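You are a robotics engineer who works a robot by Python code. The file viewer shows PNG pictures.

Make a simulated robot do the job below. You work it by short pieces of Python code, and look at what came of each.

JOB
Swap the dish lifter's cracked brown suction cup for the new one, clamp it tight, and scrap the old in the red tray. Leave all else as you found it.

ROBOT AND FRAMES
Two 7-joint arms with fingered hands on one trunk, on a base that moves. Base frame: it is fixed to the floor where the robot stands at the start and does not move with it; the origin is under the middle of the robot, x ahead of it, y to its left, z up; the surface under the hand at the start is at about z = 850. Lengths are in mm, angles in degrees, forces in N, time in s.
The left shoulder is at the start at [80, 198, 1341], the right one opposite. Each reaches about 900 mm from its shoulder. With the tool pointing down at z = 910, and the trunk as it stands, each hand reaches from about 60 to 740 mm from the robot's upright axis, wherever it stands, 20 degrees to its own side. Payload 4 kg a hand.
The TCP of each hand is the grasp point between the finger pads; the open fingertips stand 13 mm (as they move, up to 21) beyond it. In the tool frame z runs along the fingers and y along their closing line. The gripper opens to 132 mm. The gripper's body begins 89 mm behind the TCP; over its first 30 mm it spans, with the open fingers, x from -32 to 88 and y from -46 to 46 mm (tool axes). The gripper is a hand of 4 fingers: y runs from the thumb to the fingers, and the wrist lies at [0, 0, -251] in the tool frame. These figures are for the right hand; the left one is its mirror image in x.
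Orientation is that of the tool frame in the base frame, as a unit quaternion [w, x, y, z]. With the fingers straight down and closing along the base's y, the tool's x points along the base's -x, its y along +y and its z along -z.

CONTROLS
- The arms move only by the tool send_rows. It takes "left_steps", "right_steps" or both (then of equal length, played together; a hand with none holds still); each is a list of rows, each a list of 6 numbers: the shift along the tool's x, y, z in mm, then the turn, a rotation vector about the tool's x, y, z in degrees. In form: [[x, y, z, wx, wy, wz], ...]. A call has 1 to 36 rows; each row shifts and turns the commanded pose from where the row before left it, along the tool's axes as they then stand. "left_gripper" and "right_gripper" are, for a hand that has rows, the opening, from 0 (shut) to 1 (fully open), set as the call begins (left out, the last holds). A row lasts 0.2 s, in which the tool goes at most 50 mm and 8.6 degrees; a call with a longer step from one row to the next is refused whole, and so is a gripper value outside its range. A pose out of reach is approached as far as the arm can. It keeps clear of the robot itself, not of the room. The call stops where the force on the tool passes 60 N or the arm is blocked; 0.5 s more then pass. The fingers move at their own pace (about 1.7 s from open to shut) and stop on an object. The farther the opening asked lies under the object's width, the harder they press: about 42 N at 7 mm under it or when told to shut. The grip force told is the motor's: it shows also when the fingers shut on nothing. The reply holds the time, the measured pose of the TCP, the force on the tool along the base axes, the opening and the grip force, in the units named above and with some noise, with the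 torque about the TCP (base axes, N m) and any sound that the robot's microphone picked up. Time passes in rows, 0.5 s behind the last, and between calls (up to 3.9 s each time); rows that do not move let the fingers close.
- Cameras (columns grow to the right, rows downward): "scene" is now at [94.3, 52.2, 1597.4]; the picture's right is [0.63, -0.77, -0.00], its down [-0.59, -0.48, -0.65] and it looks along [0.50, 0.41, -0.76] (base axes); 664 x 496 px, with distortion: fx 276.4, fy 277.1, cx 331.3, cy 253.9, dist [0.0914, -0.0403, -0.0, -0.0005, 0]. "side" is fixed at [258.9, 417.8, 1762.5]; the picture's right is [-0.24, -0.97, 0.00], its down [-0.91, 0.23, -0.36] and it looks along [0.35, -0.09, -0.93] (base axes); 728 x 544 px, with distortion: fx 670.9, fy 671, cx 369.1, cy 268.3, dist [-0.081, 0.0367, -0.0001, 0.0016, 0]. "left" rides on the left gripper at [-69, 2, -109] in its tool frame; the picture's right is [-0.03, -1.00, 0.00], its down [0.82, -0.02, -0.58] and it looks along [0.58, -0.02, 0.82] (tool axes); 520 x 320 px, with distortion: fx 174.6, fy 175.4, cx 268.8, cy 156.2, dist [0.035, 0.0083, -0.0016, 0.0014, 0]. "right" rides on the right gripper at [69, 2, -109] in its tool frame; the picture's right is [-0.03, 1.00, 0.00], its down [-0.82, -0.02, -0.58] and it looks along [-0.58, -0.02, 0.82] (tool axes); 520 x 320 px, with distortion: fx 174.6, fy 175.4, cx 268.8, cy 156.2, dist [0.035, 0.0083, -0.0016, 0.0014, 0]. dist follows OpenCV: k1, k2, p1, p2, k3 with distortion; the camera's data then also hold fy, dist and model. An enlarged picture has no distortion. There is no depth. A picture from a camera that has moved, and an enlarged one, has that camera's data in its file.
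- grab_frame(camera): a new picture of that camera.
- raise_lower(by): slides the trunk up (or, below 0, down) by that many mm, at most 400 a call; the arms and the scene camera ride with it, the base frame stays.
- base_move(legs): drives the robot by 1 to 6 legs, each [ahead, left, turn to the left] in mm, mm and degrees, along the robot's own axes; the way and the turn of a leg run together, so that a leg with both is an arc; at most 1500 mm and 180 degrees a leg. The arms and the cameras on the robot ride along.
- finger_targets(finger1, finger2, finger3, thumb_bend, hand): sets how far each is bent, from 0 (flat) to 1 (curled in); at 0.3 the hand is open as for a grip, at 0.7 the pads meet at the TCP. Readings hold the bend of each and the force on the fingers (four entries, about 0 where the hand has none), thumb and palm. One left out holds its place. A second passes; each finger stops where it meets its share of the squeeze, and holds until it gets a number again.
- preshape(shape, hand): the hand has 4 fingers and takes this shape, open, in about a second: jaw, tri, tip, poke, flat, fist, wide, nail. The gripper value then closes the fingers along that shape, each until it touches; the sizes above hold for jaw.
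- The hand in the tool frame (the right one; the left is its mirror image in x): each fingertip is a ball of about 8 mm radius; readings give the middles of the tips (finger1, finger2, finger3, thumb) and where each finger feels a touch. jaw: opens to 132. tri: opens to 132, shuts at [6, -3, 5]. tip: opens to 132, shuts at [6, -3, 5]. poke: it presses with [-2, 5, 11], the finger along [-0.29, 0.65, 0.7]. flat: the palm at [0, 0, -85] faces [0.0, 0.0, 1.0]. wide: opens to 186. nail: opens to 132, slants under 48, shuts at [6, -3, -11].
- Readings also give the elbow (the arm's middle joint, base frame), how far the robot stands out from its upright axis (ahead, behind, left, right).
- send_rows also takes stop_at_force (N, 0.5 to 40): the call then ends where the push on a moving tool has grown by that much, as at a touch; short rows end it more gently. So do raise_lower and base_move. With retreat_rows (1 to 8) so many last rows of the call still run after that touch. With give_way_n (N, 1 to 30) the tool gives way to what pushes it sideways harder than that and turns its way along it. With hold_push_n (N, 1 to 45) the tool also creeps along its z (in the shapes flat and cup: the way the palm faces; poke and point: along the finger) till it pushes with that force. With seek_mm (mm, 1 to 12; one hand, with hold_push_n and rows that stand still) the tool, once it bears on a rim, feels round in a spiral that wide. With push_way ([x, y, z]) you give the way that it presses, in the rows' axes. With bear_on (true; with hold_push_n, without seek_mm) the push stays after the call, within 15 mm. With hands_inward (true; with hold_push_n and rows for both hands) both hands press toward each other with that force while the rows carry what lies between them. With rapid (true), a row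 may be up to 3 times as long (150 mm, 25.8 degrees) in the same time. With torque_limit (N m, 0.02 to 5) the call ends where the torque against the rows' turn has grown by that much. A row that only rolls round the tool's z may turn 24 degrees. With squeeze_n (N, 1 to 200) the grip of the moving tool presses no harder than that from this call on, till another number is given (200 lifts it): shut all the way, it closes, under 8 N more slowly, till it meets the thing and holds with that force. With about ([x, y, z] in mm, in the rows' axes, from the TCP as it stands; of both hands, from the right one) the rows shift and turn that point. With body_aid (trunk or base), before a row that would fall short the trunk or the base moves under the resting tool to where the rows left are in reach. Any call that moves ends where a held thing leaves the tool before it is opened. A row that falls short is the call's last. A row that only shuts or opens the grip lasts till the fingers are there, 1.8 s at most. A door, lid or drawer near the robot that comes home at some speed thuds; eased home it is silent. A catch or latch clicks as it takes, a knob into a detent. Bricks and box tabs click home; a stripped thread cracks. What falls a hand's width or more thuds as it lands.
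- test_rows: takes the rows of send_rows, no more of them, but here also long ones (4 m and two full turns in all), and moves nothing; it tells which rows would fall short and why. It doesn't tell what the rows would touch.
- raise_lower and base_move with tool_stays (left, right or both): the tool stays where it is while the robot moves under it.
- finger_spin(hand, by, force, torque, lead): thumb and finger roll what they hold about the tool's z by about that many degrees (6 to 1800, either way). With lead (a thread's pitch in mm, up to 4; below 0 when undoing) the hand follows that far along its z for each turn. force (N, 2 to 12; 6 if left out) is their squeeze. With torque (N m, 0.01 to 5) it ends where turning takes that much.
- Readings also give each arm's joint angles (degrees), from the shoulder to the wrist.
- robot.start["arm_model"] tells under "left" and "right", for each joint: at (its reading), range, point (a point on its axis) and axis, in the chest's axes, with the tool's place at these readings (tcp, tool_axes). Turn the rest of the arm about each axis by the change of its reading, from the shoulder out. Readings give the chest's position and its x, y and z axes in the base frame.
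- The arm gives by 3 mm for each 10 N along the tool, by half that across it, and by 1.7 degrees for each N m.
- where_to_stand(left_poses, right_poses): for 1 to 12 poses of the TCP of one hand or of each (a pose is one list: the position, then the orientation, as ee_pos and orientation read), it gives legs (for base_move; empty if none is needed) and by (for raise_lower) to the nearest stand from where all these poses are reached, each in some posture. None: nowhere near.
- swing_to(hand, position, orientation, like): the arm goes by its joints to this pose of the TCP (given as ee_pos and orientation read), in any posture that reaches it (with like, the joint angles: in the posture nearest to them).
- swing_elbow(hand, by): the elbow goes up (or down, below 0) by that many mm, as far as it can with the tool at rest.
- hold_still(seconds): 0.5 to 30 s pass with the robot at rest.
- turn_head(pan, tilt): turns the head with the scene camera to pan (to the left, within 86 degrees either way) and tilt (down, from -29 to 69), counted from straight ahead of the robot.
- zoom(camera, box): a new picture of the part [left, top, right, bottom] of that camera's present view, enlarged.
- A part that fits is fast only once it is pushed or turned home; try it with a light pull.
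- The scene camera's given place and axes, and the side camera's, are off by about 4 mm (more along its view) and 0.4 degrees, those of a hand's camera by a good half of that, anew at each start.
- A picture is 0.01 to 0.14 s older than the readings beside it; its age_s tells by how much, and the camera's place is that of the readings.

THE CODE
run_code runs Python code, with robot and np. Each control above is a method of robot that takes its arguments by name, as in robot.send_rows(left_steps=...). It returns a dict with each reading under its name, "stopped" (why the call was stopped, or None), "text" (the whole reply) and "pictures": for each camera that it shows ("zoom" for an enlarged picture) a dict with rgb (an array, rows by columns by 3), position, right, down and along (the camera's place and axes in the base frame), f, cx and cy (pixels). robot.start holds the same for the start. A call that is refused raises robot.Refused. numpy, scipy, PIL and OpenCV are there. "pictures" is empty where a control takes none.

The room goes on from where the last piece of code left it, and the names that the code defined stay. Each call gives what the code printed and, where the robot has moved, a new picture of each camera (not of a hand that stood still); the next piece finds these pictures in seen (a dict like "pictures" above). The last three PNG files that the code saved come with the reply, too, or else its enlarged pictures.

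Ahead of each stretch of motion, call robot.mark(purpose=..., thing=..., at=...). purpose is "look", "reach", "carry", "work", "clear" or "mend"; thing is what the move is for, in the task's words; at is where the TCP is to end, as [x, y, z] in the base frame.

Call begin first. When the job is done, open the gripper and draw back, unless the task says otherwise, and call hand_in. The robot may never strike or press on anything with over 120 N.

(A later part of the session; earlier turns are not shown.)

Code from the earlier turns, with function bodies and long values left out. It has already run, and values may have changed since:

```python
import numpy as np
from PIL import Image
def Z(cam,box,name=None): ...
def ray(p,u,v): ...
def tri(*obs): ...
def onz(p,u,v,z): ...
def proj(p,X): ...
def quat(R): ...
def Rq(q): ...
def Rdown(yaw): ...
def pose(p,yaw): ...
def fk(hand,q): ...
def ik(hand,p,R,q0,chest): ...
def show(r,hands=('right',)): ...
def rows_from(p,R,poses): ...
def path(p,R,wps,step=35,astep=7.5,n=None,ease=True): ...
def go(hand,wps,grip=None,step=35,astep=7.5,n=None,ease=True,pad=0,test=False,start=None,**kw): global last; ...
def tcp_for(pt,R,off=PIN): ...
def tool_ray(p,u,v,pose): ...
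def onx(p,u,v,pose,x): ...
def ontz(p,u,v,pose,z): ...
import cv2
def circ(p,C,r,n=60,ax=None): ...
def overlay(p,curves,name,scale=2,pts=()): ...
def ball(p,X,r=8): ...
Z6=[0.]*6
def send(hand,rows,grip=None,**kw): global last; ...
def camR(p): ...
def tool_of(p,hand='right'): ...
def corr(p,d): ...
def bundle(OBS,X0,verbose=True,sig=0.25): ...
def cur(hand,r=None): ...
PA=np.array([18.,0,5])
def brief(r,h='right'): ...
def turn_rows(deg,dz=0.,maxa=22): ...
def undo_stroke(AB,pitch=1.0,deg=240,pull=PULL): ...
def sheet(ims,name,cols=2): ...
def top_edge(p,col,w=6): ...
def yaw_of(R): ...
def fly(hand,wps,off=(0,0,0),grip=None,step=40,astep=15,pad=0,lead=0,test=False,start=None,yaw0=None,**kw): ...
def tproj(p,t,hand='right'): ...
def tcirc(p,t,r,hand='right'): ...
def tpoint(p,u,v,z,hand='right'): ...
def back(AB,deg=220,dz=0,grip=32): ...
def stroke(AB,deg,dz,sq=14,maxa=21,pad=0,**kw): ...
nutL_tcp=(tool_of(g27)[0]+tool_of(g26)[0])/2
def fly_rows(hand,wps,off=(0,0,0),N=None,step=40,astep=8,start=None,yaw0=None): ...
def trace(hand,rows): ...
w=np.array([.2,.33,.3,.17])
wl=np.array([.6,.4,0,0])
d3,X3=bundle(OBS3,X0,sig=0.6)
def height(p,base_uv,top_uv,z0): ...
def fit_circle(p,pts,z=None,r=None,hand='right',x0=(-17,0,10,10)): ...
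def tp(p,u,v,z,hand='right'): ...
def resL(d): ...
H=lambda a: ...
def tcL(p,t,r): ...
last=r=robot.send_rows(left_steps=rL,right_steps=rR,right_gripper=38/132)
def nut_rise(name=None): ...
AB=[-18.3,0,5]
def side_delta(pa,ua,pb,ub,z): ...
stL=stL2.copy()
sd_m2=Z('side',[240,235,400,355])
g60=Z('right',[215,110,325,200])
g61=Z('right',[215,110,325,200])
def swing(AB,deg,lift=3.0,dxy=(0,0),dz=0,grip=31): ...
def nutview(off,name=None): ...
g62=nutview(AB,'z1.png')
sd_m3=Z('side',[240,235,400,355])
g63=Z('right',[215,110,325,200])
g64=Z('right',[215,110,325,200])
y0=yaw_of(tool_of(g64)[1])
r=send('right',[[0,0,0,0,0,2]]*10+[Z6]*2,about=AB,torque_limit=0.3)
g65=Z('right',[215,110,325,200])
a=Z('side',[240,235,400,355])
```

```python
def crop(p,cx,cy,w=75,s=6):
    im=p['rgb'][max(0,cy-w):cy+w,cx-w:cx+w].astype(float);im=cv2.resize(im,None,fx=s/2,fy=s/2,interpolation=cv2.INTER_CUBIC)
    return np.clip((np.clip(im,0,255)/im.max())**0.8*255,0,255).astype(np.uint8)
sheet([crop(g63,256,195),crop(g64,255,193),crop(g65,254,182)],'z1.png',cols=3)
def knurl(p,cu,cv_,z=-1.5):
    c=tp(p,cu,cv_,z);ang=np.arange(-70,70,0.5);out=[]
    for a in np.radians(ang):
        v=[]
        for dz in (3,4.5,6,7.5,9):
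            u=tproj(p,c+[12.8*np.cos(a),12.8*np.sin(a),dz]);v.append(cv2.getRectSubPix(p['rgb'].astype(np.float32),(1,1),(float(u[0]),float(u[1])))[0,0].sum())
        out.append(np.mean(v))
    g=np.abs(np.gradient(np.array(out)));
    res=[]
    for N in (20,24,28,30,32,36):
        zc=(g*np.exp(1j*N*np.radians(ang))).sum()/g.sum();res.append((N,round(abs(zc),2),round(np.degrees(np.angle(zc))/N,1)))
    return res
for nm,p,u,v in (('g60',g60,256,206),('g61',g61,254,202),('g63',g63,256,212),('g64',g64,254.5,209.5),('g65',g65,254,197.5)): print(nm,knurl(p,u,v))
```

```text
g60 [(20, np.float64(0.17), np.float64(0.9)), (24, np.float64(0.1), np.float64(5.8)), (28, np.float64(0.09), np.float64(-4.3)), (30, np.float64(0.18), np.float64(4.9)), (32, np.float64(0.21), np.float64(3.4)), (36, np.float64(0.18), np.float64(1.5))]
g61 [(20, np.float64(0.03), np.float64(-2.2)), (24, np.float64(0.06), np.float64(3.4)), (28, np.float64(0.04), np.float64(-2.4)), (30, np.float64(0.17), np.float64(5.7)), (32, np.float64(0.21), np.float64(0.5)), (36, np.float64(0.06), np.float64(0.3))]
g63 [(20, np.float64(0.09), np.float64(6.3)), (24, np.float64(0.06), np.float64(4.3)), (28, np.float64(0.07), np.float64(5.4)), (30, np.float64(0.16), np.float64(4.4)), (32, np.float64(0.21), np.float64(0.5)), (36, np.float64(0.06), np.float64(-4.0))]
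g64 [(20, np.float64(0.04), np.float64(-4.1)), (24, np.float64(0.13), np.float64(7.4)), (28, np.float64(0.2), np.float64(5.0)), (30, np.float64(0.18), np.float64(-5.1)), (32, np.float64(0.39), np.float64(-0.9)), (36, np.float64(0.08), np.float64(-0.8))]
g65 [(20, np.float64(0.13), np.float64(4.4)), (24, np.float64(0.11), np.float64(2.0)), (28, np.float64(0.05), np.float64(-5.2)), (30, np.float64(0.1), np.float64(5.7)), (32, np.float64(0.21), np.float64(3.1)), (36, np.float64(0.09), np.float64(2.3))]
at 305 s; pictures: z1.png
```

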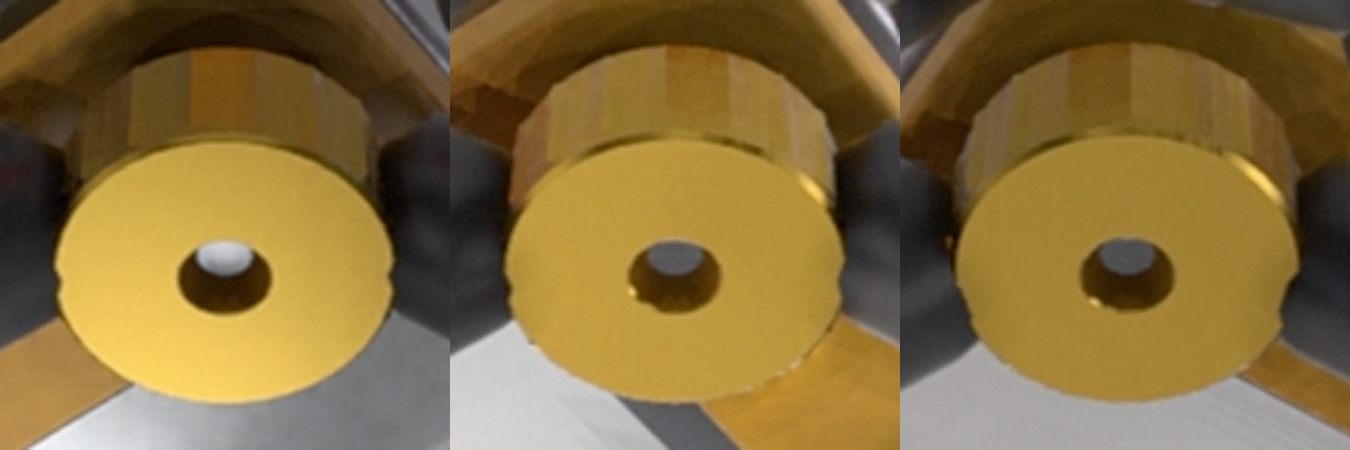

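```python
r=send('right',[Z6]*2+[[0,0,0,0,0,-8.5]]*3+[Z6],grip=29/132,about=AB);brief(r)
g66=nutview(AB,'z1.png');print(tool_of(g66)[0],yaw_of(tool_of(g66)[1]))
sd_k0=Z('side',[358,258,390,288],'z2.png');sc_k0=Z('scene',[334,252,356,270],'z3.png')
```

```text
t 307.9 stop None | ee_pos=[549.0, 322.6, 937.8] force=[0.5, 0.9, 0.1] wrist_torque=[0.0, 0.0, 0.0] gripper_width=28.7 finger forces=[0.0, 0.1, 0.1, 0.1, 0.0, 0.0] q7 -5.8
[549.87643151 323.1312354  938.61773376] 58.503847823398196
at 308 s; pictures: scene, right, side, z1.png, z2.png, z3.png
```

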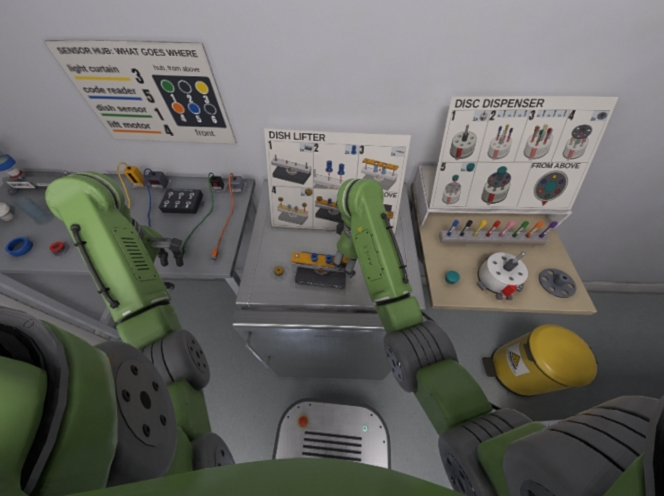

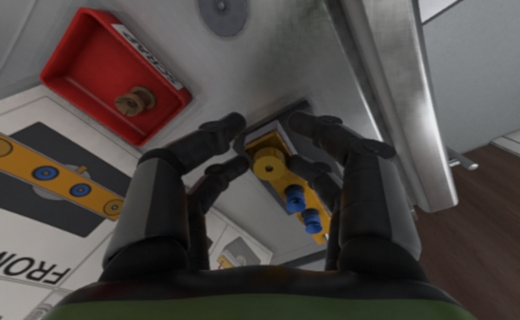

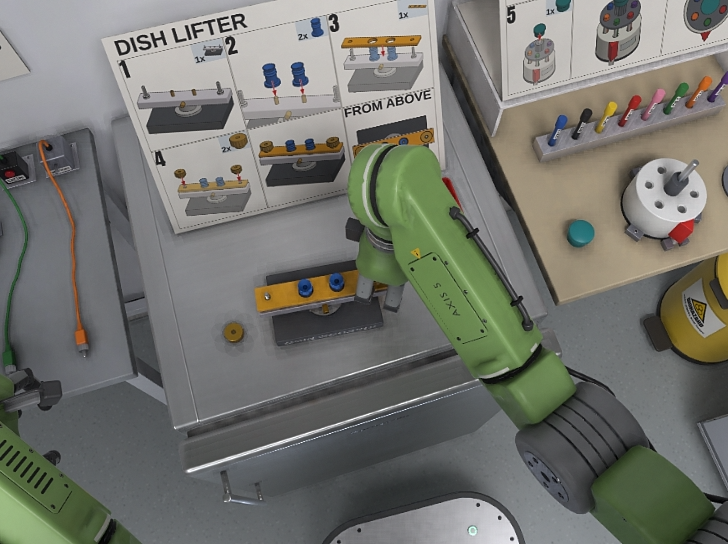

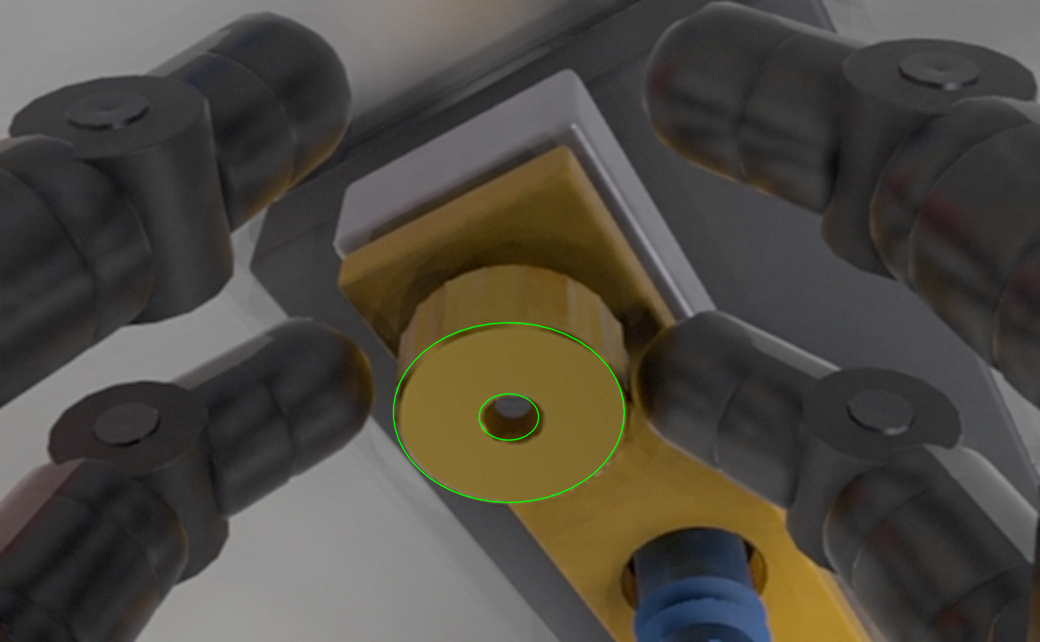

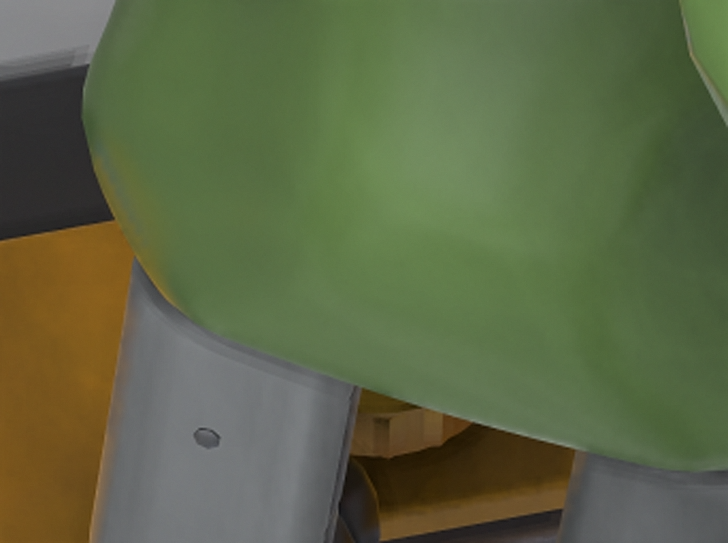

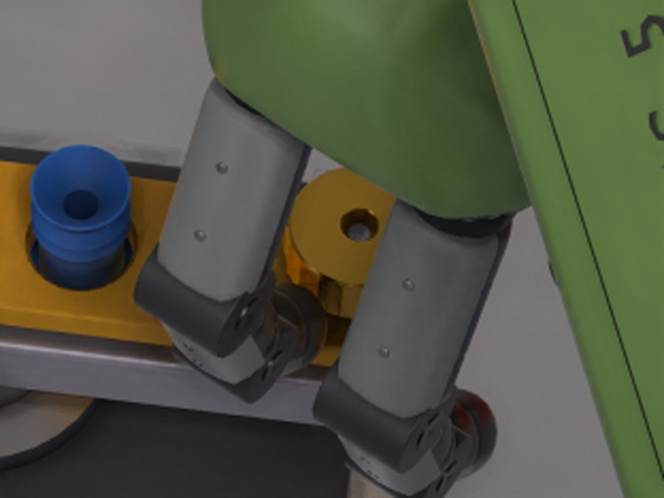

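```python
r=send('right',[[1.6,0.5,-1.3,0,0,0]]+[Z6]*5,grip=10/132,squeeze_n=40);brief(r)
g67=Z('right',[245,140,291,185]);y0=yaw_of(tool_of(g67)[1])
r=send('right',[[0,0,0,0,0,2]]*6,about=AB,torque_limit=0.42);brief(r)
print('\n'.join(l for l in r['text'].split('\n') if not l.startswith(('left','right_','chest','stands','robot','head','trunk'))))
g68=Z('right',[245,140,291,185]);print(y0,yaw_of(tool_of(g68)[1]),tool_of(g68)[0]);sheet([g67['rgb'],g68['rgb']],'z1.png')
a=Z('side',[240,235,400,355]);Image.fromarray(((a['rgb'].astype(int)+sd_m3['rgb'])//2).astype(np.uint8)).save('z2.png')
sc_k1=Z('scene',[334,252,356,270],'z3.png')
```

```text
t 309.6 stop None | ee_pos=[547.8, 322.9, 939.6] force=[-0.1, 0.6, -2.2] mean force=[0.31, 0.63, -1.26] wrist_torque=[-0.05, 0.03, -0.04] gripper_width=15.4 finger forces=[0.1, 29.4, 29.3, 0.0, 0.0, 0.0] touch=[None, [-18.3, 12.5, 4.5], [-18.3, -12.1, 5.5], None] q7 -6.2
t 311.7 stop None | ee_pos=[546.0, 324.5, 939.7] force=[-0.1, -0.6, -3.6] wrist_torque=[-0.08, 0.02, 0.36] gripper_width=15.4 finger forces=[0.0, 31.0, 31.5, 0.0, 0.1, 0.0] touch=[None, [-18.8, 12.3, 4.9], [-17.6, -13.3, 5.7], None] q7 4.1
time_s: 311.7
right joints allow a turn about the tool's z of: [170.0, -200.0]
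58.34771559087299 47.04625183133027 [545.90849094 323.38568395 940.04816137]
at 312 s; pictures: scene, right, side, z1.png, z2.png, z3.png
```

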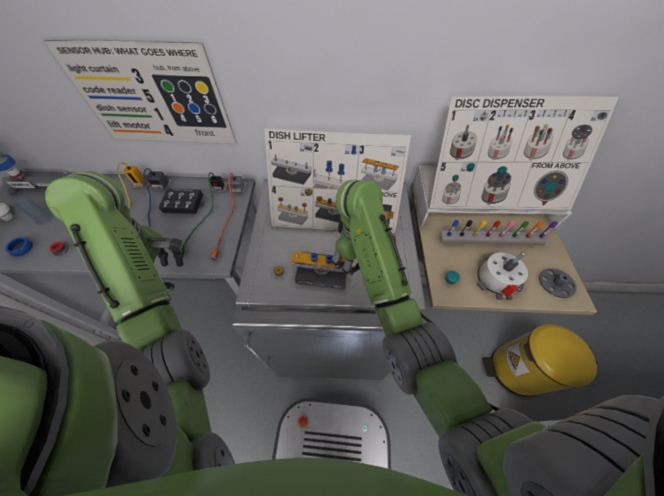

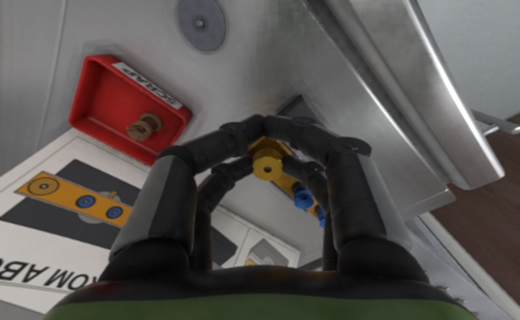

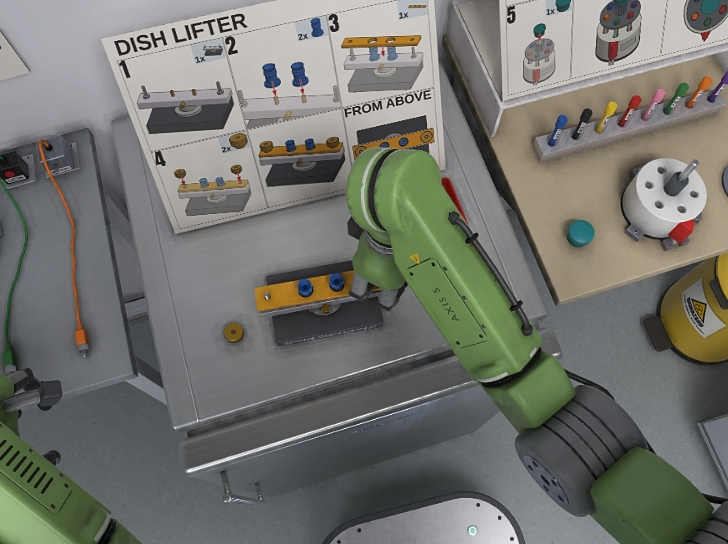

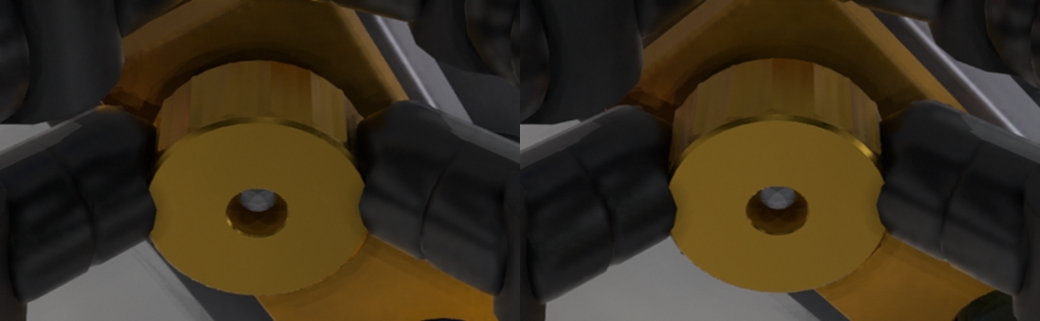

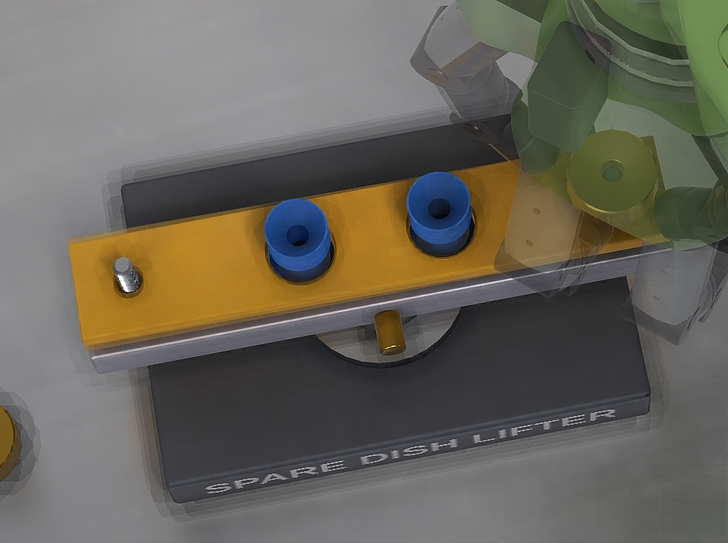

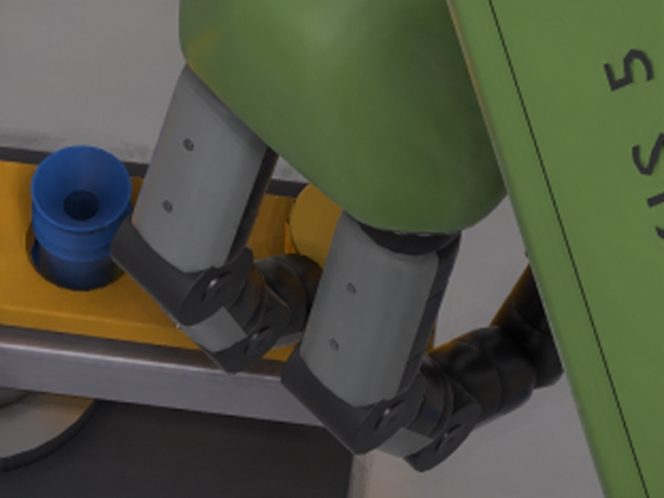

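```python
robot.mark(purpose='clear',thing="right thumb nut",at=[546,324,975])
r=send('right',[[0,0,0,0,0,-1]]+[Z6]*3,grip=36/132,about=AB);brief(r)
assert max(r['right_finger forces'])<0.5
nL=np.r_[(nutL_tcp+Rdown(93.65)@PA)[:2],868.];print(nL)
robot.mark(purpose='reach',thing="left thumb nut",at=list(tcp_for([nL[0],nL[1],862],Rdown(93.65),PA)))
p,R=cur('right');pa=p+R@PA
r=fly('right',[(pa+[0,0,30],50),([540,400,975],75),([546,525,960],93.65),([nL[0],nL[1],915],93.65),([nL[0],nL[1],884],93.65)],PA,astep=8,step=36,pad=2);brief(r)
g69=Z('right',[215,75,325,155]);q=corr(g69,d3);overlay(q,[circ(q,nL,12.8)],'z1.png');print(tool_of(g69)[0])
g70=Z('right',[150,0,320,100],'z2.png')
sd_r=Z('side',[340,245,400,300],'z3.png')
```

```text
t 312.7 stop None | ee_pos=[546.5, 324.3, 940.1] force=[0.1, 0.4, -0.5] mean force=[-0.06, -0.01, -0.13] wrist_torque=[-0.01, 0.01, 0.01] gripper_width=35.7 finger forces=[0.0, 0.0, 0.0, 0.0, 0.0, 0.0] q7 3.9
[546.82482775 542.30654128 868.        ]
t 315.7 stop None | ee_pos=[544.8, 558.9, 889.7] force=[0.5, -0.6, 0.5] mean force=[0.46, 0.39, -0.23] wrist_torque=[-0.01, -0.01, -0.02] gripper_width=35.7 finger forces=[0.0, 0.0, 0.1, 0.1, 0.0, 0.0] q7 5.5
[543.69085972 559.39568017 890.90545802]
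at 316 s; pictures: scene, right, side, z1.png, z2.png, z3.png
```

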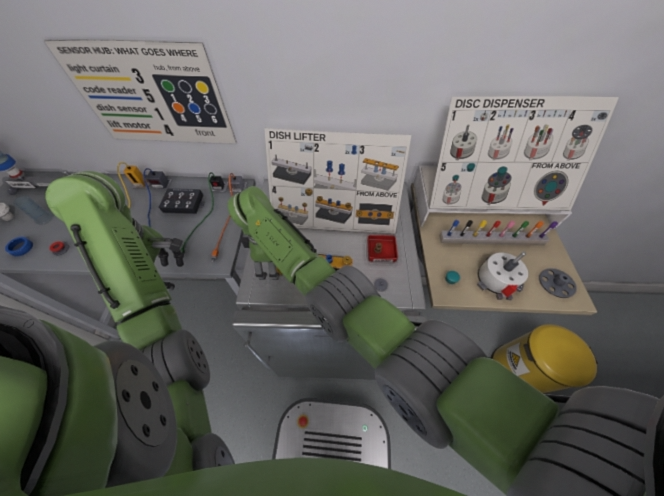

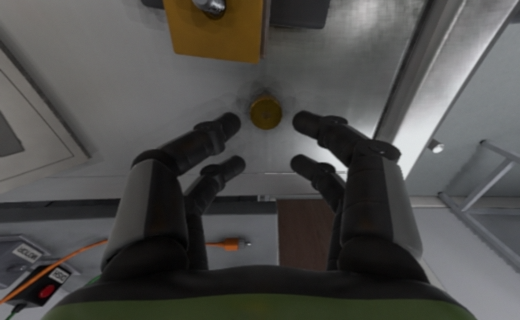

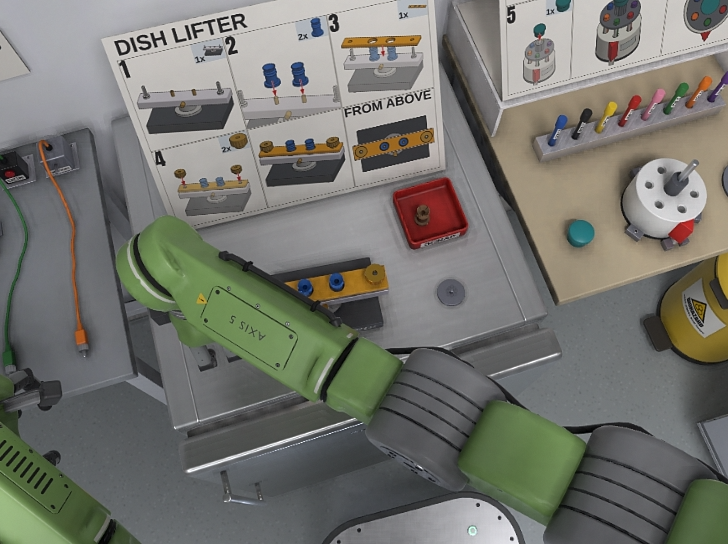

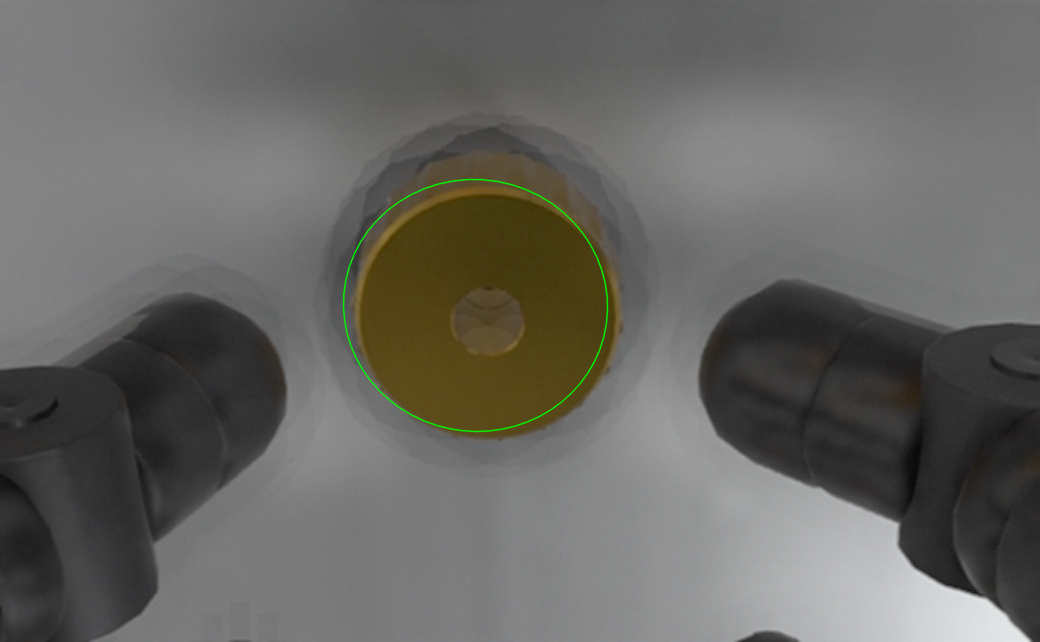

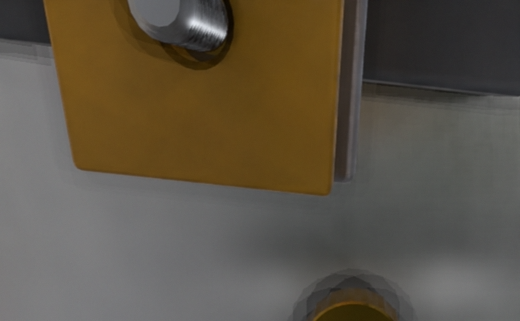

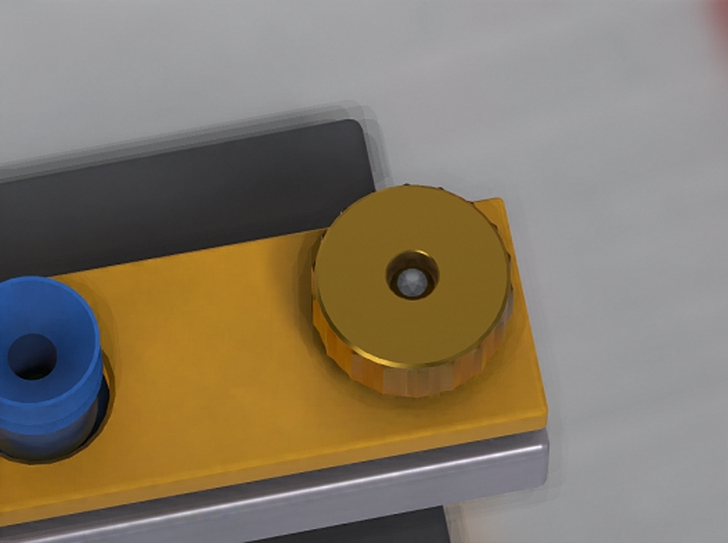

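```python
tz=890.3-868;t=tpoint(g69,244,160.5,tz);print(t)
dx,dy,dz=t[0]-18.2,t[1],tz+0.3
r=send('right',[[dx*a,dy*a,dz*b,0,0,0] for a,b in zip(wl,w)]+[Z6]*2);brief(r)
AA=[18.2,0,5]
g71=nutview(AA,'z1.png');print(tool_of(g71)[0])
```

```text
[16.57 -0.81 22.3 ]
t 317.0 stop None | ee_pos=[544.1, 562.7, 867.0] force=[0.0, -0.3, 0.2] mean force=[0.13, 0.01, -0.13] wrist_torque=[-0.02, 0.0, 0.0] gripper_width=35.7 finger forces=[0.1, 0.1, 0.1, 0.0, 0.0, 0.0] q7 9.5
[544.75311863 561.29169976 867.04310047]
at 317 s; pictures: scene, right, side, z1.png
```

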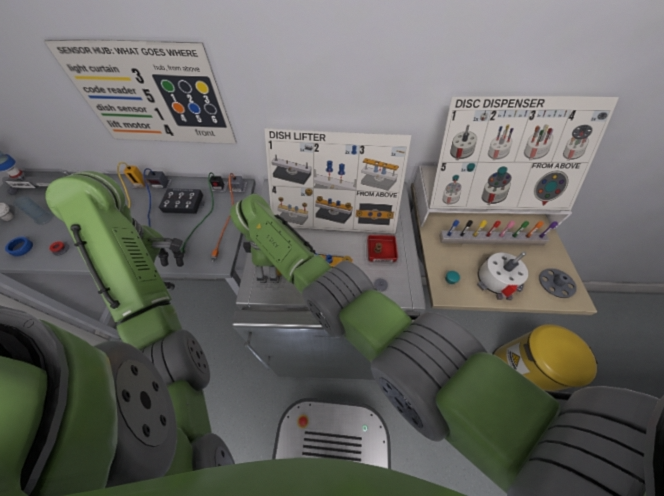

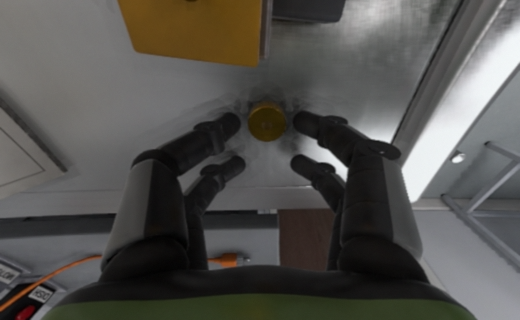

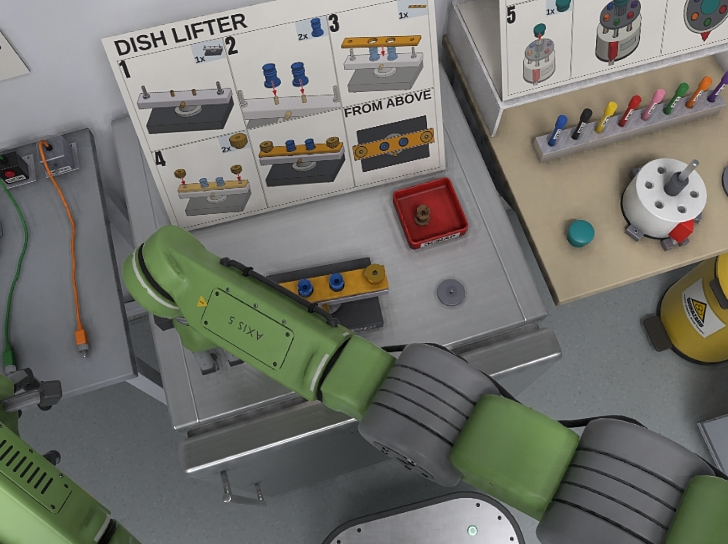

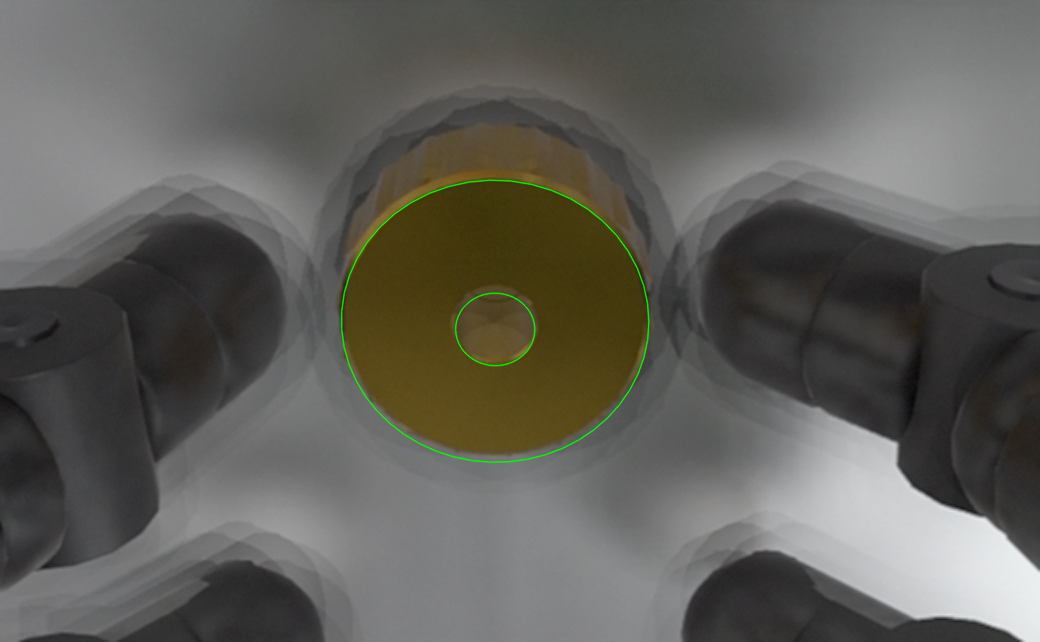

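```python
r=send('right',[[0.5,0,0,0,0,0]]+[Z6]*5,grip=14/132,squeeze_n=10);brief(r)
g72=Z('right',[215,85,325,165]);print(tool_of(g72)[0])
NA=np.array([18.2,0,5]);YL=197.
robot.mark(purpose='carry',thing="left thumb nut",at=list(tcp_for([stL[0],stL[1],940],Rdown(YL),NA)))
p,R=cur('right');pa=p+R@NA
r=fly('right',[(pa+[0,0,45],96),([549,535,958],125),([559,502,972],175),([stL[0],stL[1],966],YL)],NA,astep=8.3,step=30,pad=3);brief(r)
g73=Z('right',[215,85,325,165]);print(tool_of(g73)[0]+tool_of(g73)[1]@NA)
sheet([g72['rgb'],g73['rgb']],'z1.png')
g73b=Z('right',[238,88,298,148]);overlay(g73b,[],'z2.png')
scn=Z('scene',[282,238,322,272],'z3.png')
```

```text
t 319.2 stop None | ee_pos=[545.6, 561.1, 866.9] force=[0.0, 0.6, -0.6] mean force=[-0.13, -0.17, 0.17] wrist_torque=[0.0, 0.0, -0.04] gripper_width=19.3 finger forces=[9.1, 0.0, 0.1, 0.0, 9.0, 0.1] touch=[[17.9, 13.0, 4.8], None, None, [18.4, -12.1, 4.5]] q7 9.4
[545.16626071 560.50078158 866.98150482]
t 324.1 stop None | ee_pos=[547.5, 477.8, 971.2] force=[0.0, -0.4, -0.8] mean force=[-0.07, 0.02, -0.61] wrist_torque=[0.05, 0.02, 0.0] gripper_width=19.3 finger forces=[8.9, 0.0, 0.0, 0.0, 8.9, 0.1] touch=[[17.8, 13.5, 4.6], None, None, [19.3, -12.7, 5.4]] q7 -118.3
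[564.311214   483.39858527 966.32870421]
at 324 s; pictures: scene, right, side, z1.png, z2.png, z3.png
```

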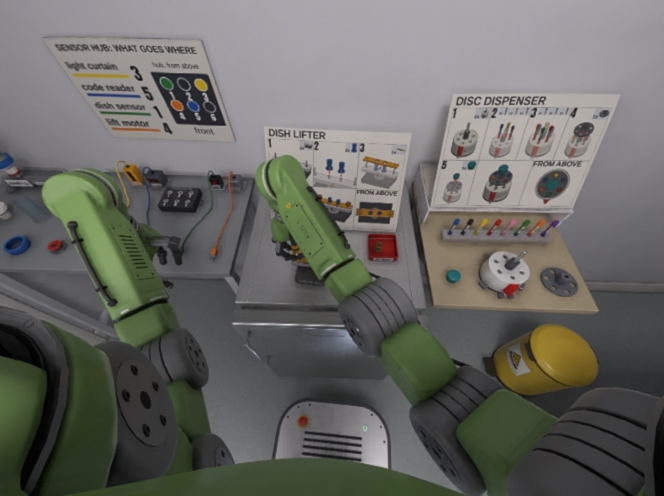

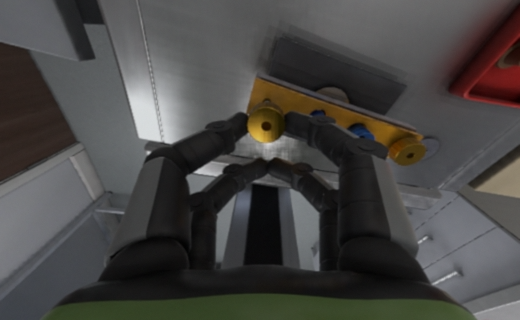

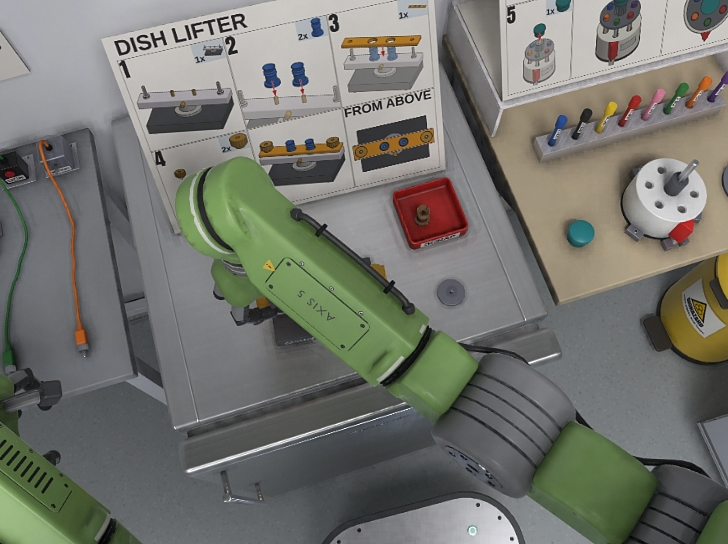

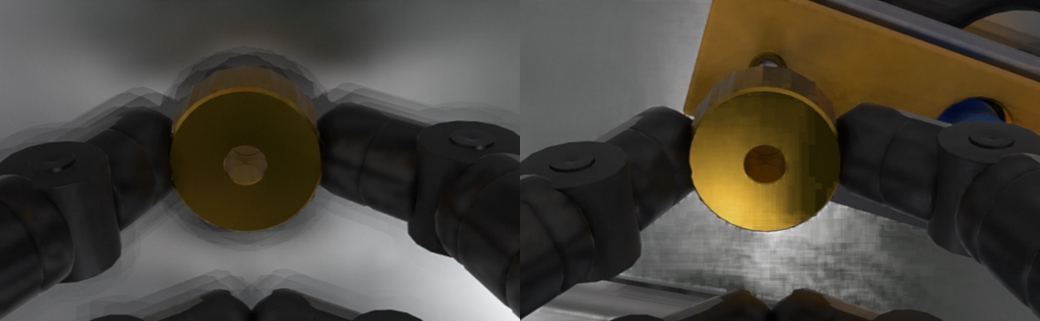

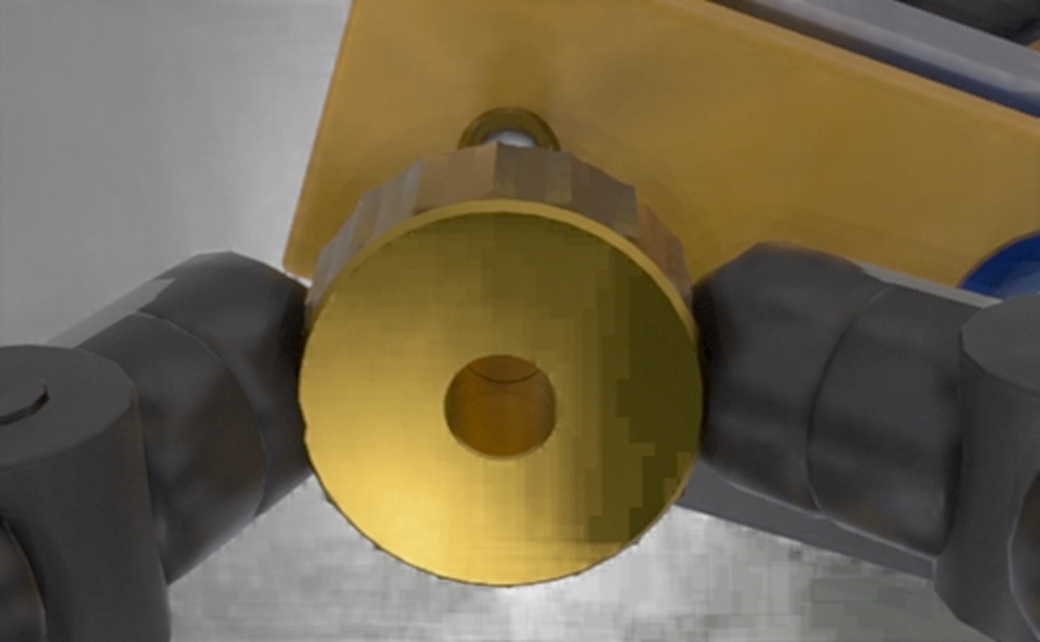

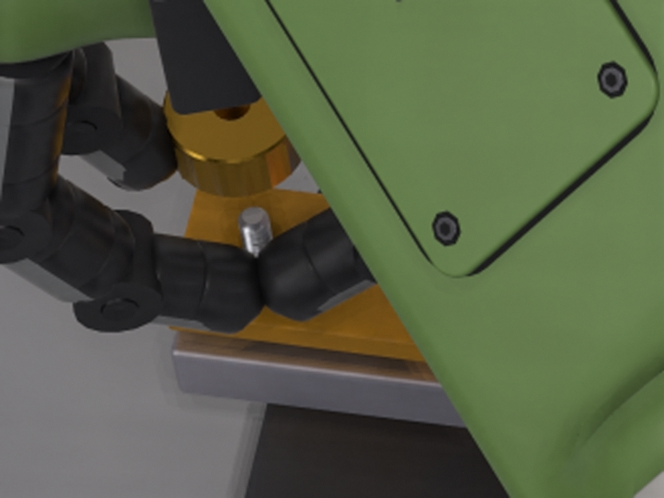

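```python
zT=971.25
print('nut',tpoint(g73b,250.3,203.5,-1.0))
print('hole',fit_circle(g73b,H([(512,107),(461,148),(559,148),(480,118),(543,118)]),z=zT-923.3,r=4.5,x0=(18,0,0,4)))
print('hole free r',fit_circle(g73b,H([(512,107),(461,148),(559,148),(480,118),(543,118)]),z=zT-923.3,x0=(18,0,0,4)))
print('stud near edge',[tpoint(g73b,257,65,zT-z) for z in (923.3,921,919)])
print('bar far-left corner',tpoint(g73b,142,136,zT-923.3))
# scene camera: stud top and nut bore, same bias on both
o,d=ray(scn,254,215);S=o+d*((936.5-o[2])/d[2]);o,d=ray(scn,232,108);N=o+d*((zT+1-o[2])/d[2]);print(S-N,Rdown(YL).T@(S-N))
P,R=tool_of(g73b);print('by position',R.T@(np.r_[stL[:2],936.5]-(P+np.array(last['right_ee_pos']))/2))
```

```text
nut [18.34 -0.38 -1.  ]
hole (array([17.41, -0.07, 47.95,  4.5 ]), np.float64(0.27))
hole free r (array([17.85, -0.06, 47.95,  4.16]), np.float64(0.07))
stud near edge [array([20.1 ,  0.3 , 47.95]), array([19.37,  0.27, 50.25]), array([18.74,  0.24, 52.25])]
bar far-left corner [  8.32 -20.01  47.95]
[ -0.36821438  -0.43587979 -35.75      ] [-0.47956408  0.30917845 35.75      ]
by position [17.92809029  0.50785548 34.75967513]
at 324 s; pictures: none, as the robot has not moved
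```

```python
r=send('right',[[-0.6,0.55,4.5,0,0,0]]+[[0,0,5,0,0,0]]*2+[[0,0,2,0,0,0]]*8,stop_at_force=3.5);brief(r)
g74=nutview(AA,'z1.png');print(tool_of(g74)[0])
scn2=Z('scene',[282,238,322,272],'z2.png')
```

```text
t 327.1 stop stopped in row 11 (right hand): the force on the tool changed by as much as was asked; the commanded pose now lies on the row's line, as far along as the tool got | ee_pos=[546.8, 477.3, 943.0] force=[-1.4, 0.4, 1.3] wrist_torque=[-0.02, -0.04, 0.0] gripper_width=18.4 finger forces=[8.8, 0.0, 0.0, 0.0, 9.4, 0.0] touch=[[18.0, 12.9, 4.7], None, None, [18.9, -11.8, 5.4]] q7 -115.0
[545.81232121 477.27515365 943.82164876]
at 327 s; pictures: scene, right, side, z1.png, z2.png
```

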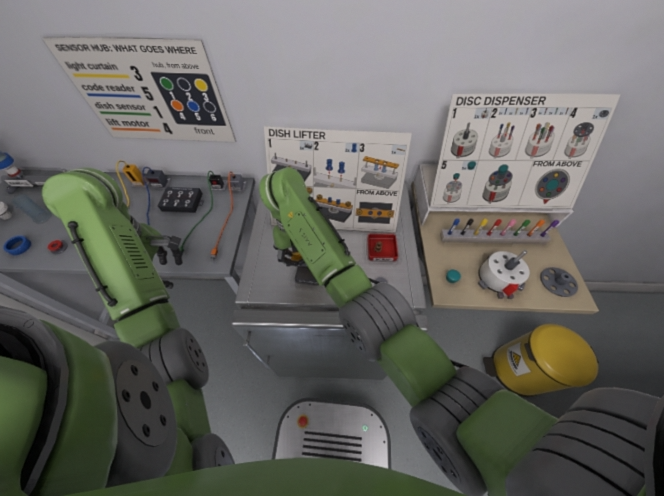

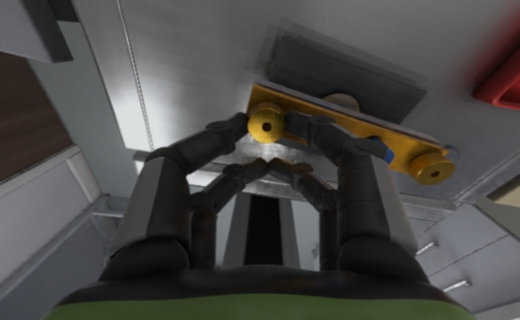

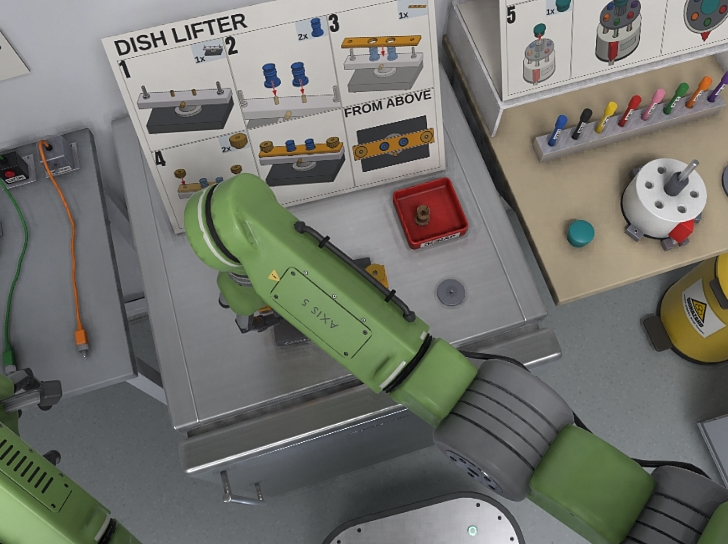

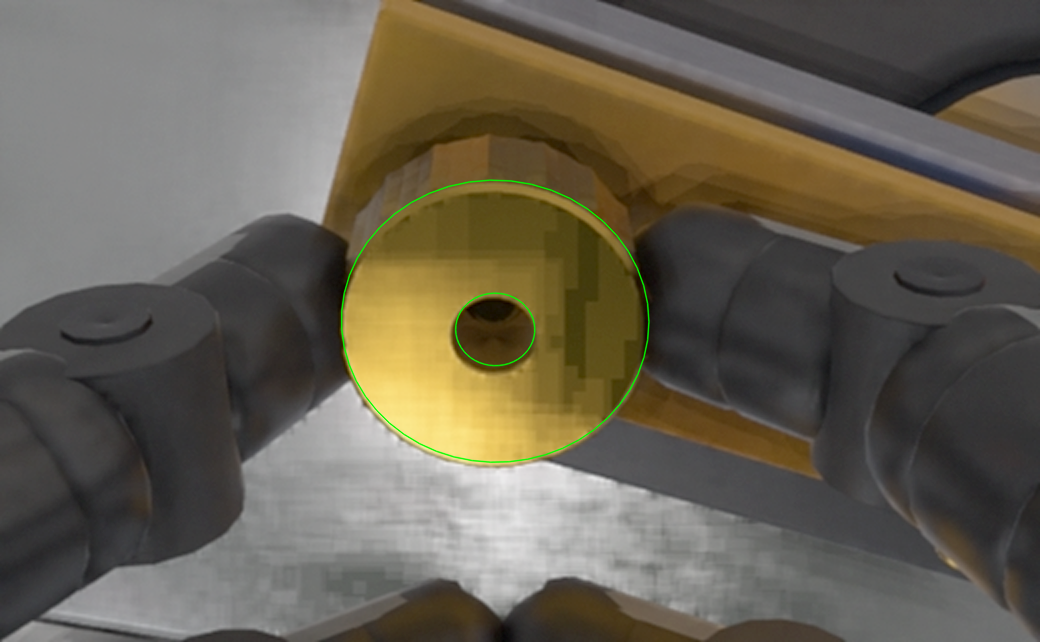

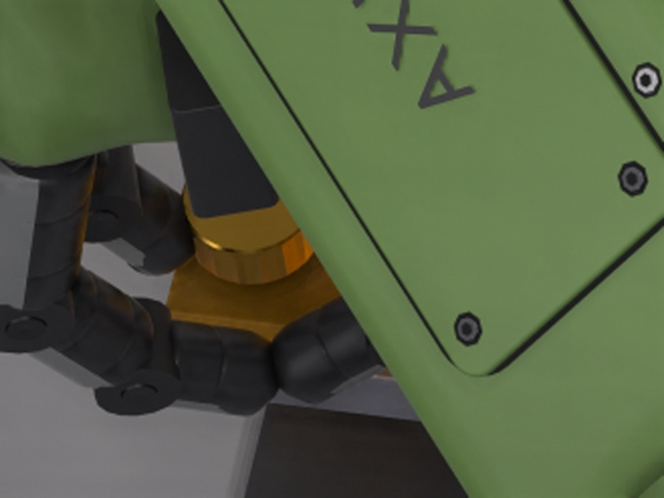

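```python
robot.mark(purpose='work',thing="screw down the left thumb nut",at=[547,477,940])
tpl_c=(246.7,167.7);tpl=g74['rgb'][92:236,172:322].astype(np.float32);msk=np.zeros(tpl.shape,np.float32);cv2.ellipse(msk,(75,70),(73,68),0,0,360,(1,1,1),-1)
def find_nut(g):
    m=cv2.matchTemplate(g['rgb'].astype(np.float32),tpl,cv2.TM_SQDIFF,mask=msk);k=np.unravel_index(np.argmin(m),m.shape)
    return tpl_c[0]+k[1]-172,tpl_c[1]+k[0]-92
def trim(rise):
    g=nutview(AA);z=(tool_of(g)[0][2]+last['right_ee_pos'][2])/2;u,v=find_nut(g)
    tz=z-(941.2+rise);t=tpoint(g,u,v,tz)
    d=np.array([t[0]-18.2,t[1],tz+0.9]);print('   z',round(z,1),'uv',u,v,'trim',d.round(2))
    return np.clip(d*0.8,-2,2),g
r=send('right',[[0,0,0.8,0,0,0]]+turn_rows(220,220/360,15),about=AA,rapid=True,torque_limit=0.25);brief(r);tot=220
r=swing(AA,-220,dz=-1.2)
d,g=trim(4.2-tot/360);ims=[g['rgb']]
for i in range(2):
    send('right',[list(d)+[0,0,0],Z6],grip=14/132,squeeze_n=12)
    r=send('right',turn_rows(220,220/360,21),about=AA,rapid=True,torque_limit=0.25);brief(r);tot+=220
    if r['stopped']:break
    swing(AA,-220);d,g=trim(4.2-tot/360);ims.append(g['rgb'])
sheet([g74['rgb']]+ims,'z1.png');print(tot)
```

```text
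t 330.9 stop None | ee_pos=[582.8, 474.9, 941.5] force=[2.0, 1.3, 2.8] wrist_torque=[0.02, 0.0, 0.01] gripper_width=18.3 finger forces=[9.8, 0.1, 0.1, 0.0, 9.1, 0.0] touch=[[18.4, 12.4, 4.4], None, None, [19.1, -11.3, 4.5]] q7 98.1
   z 942.4 uv 247.7 170.7 trim [-0.38  0.09 -1.46]
t 338.6 stop None | ee_pos=[580.7, 474.3, 943.5] force=[-0.2, -1.3, 0.8] wrist_torque=[-0.02, 0.04, 0.05] gripper_width=17.3 finger forces=[10.7, 0.0, 0.0, 0.0, 12.7, 0.0] touch=[[17.8, 13.4, 5.1], None, None, [19.0, -11.5, 5.1]] q7 97.9
   z 944.0 uv 243.7 163.7 trim [-0.13 -0.58  0.71]
t 346.8 stop None | ee_pos=[580.1, 475.4, 943.3] force=[1.1, -2.1, 1.1] wrist_torque=[-0.04, 0.01, 0.05] gripper_width=17.2 finger forces=[11.0, 0.0, 0.0, 0.0, 12.3, 0.0] touch=[[18.6, 13.3, 5.1], None, None, [18.5, -12.0, 4.2]] q7 98.0
   z 941.5 uv 248.7 168.7 trim [-0.17  0.26 -1.15]
660
at 351 s; pictures: scene, right, side, z1.png
```

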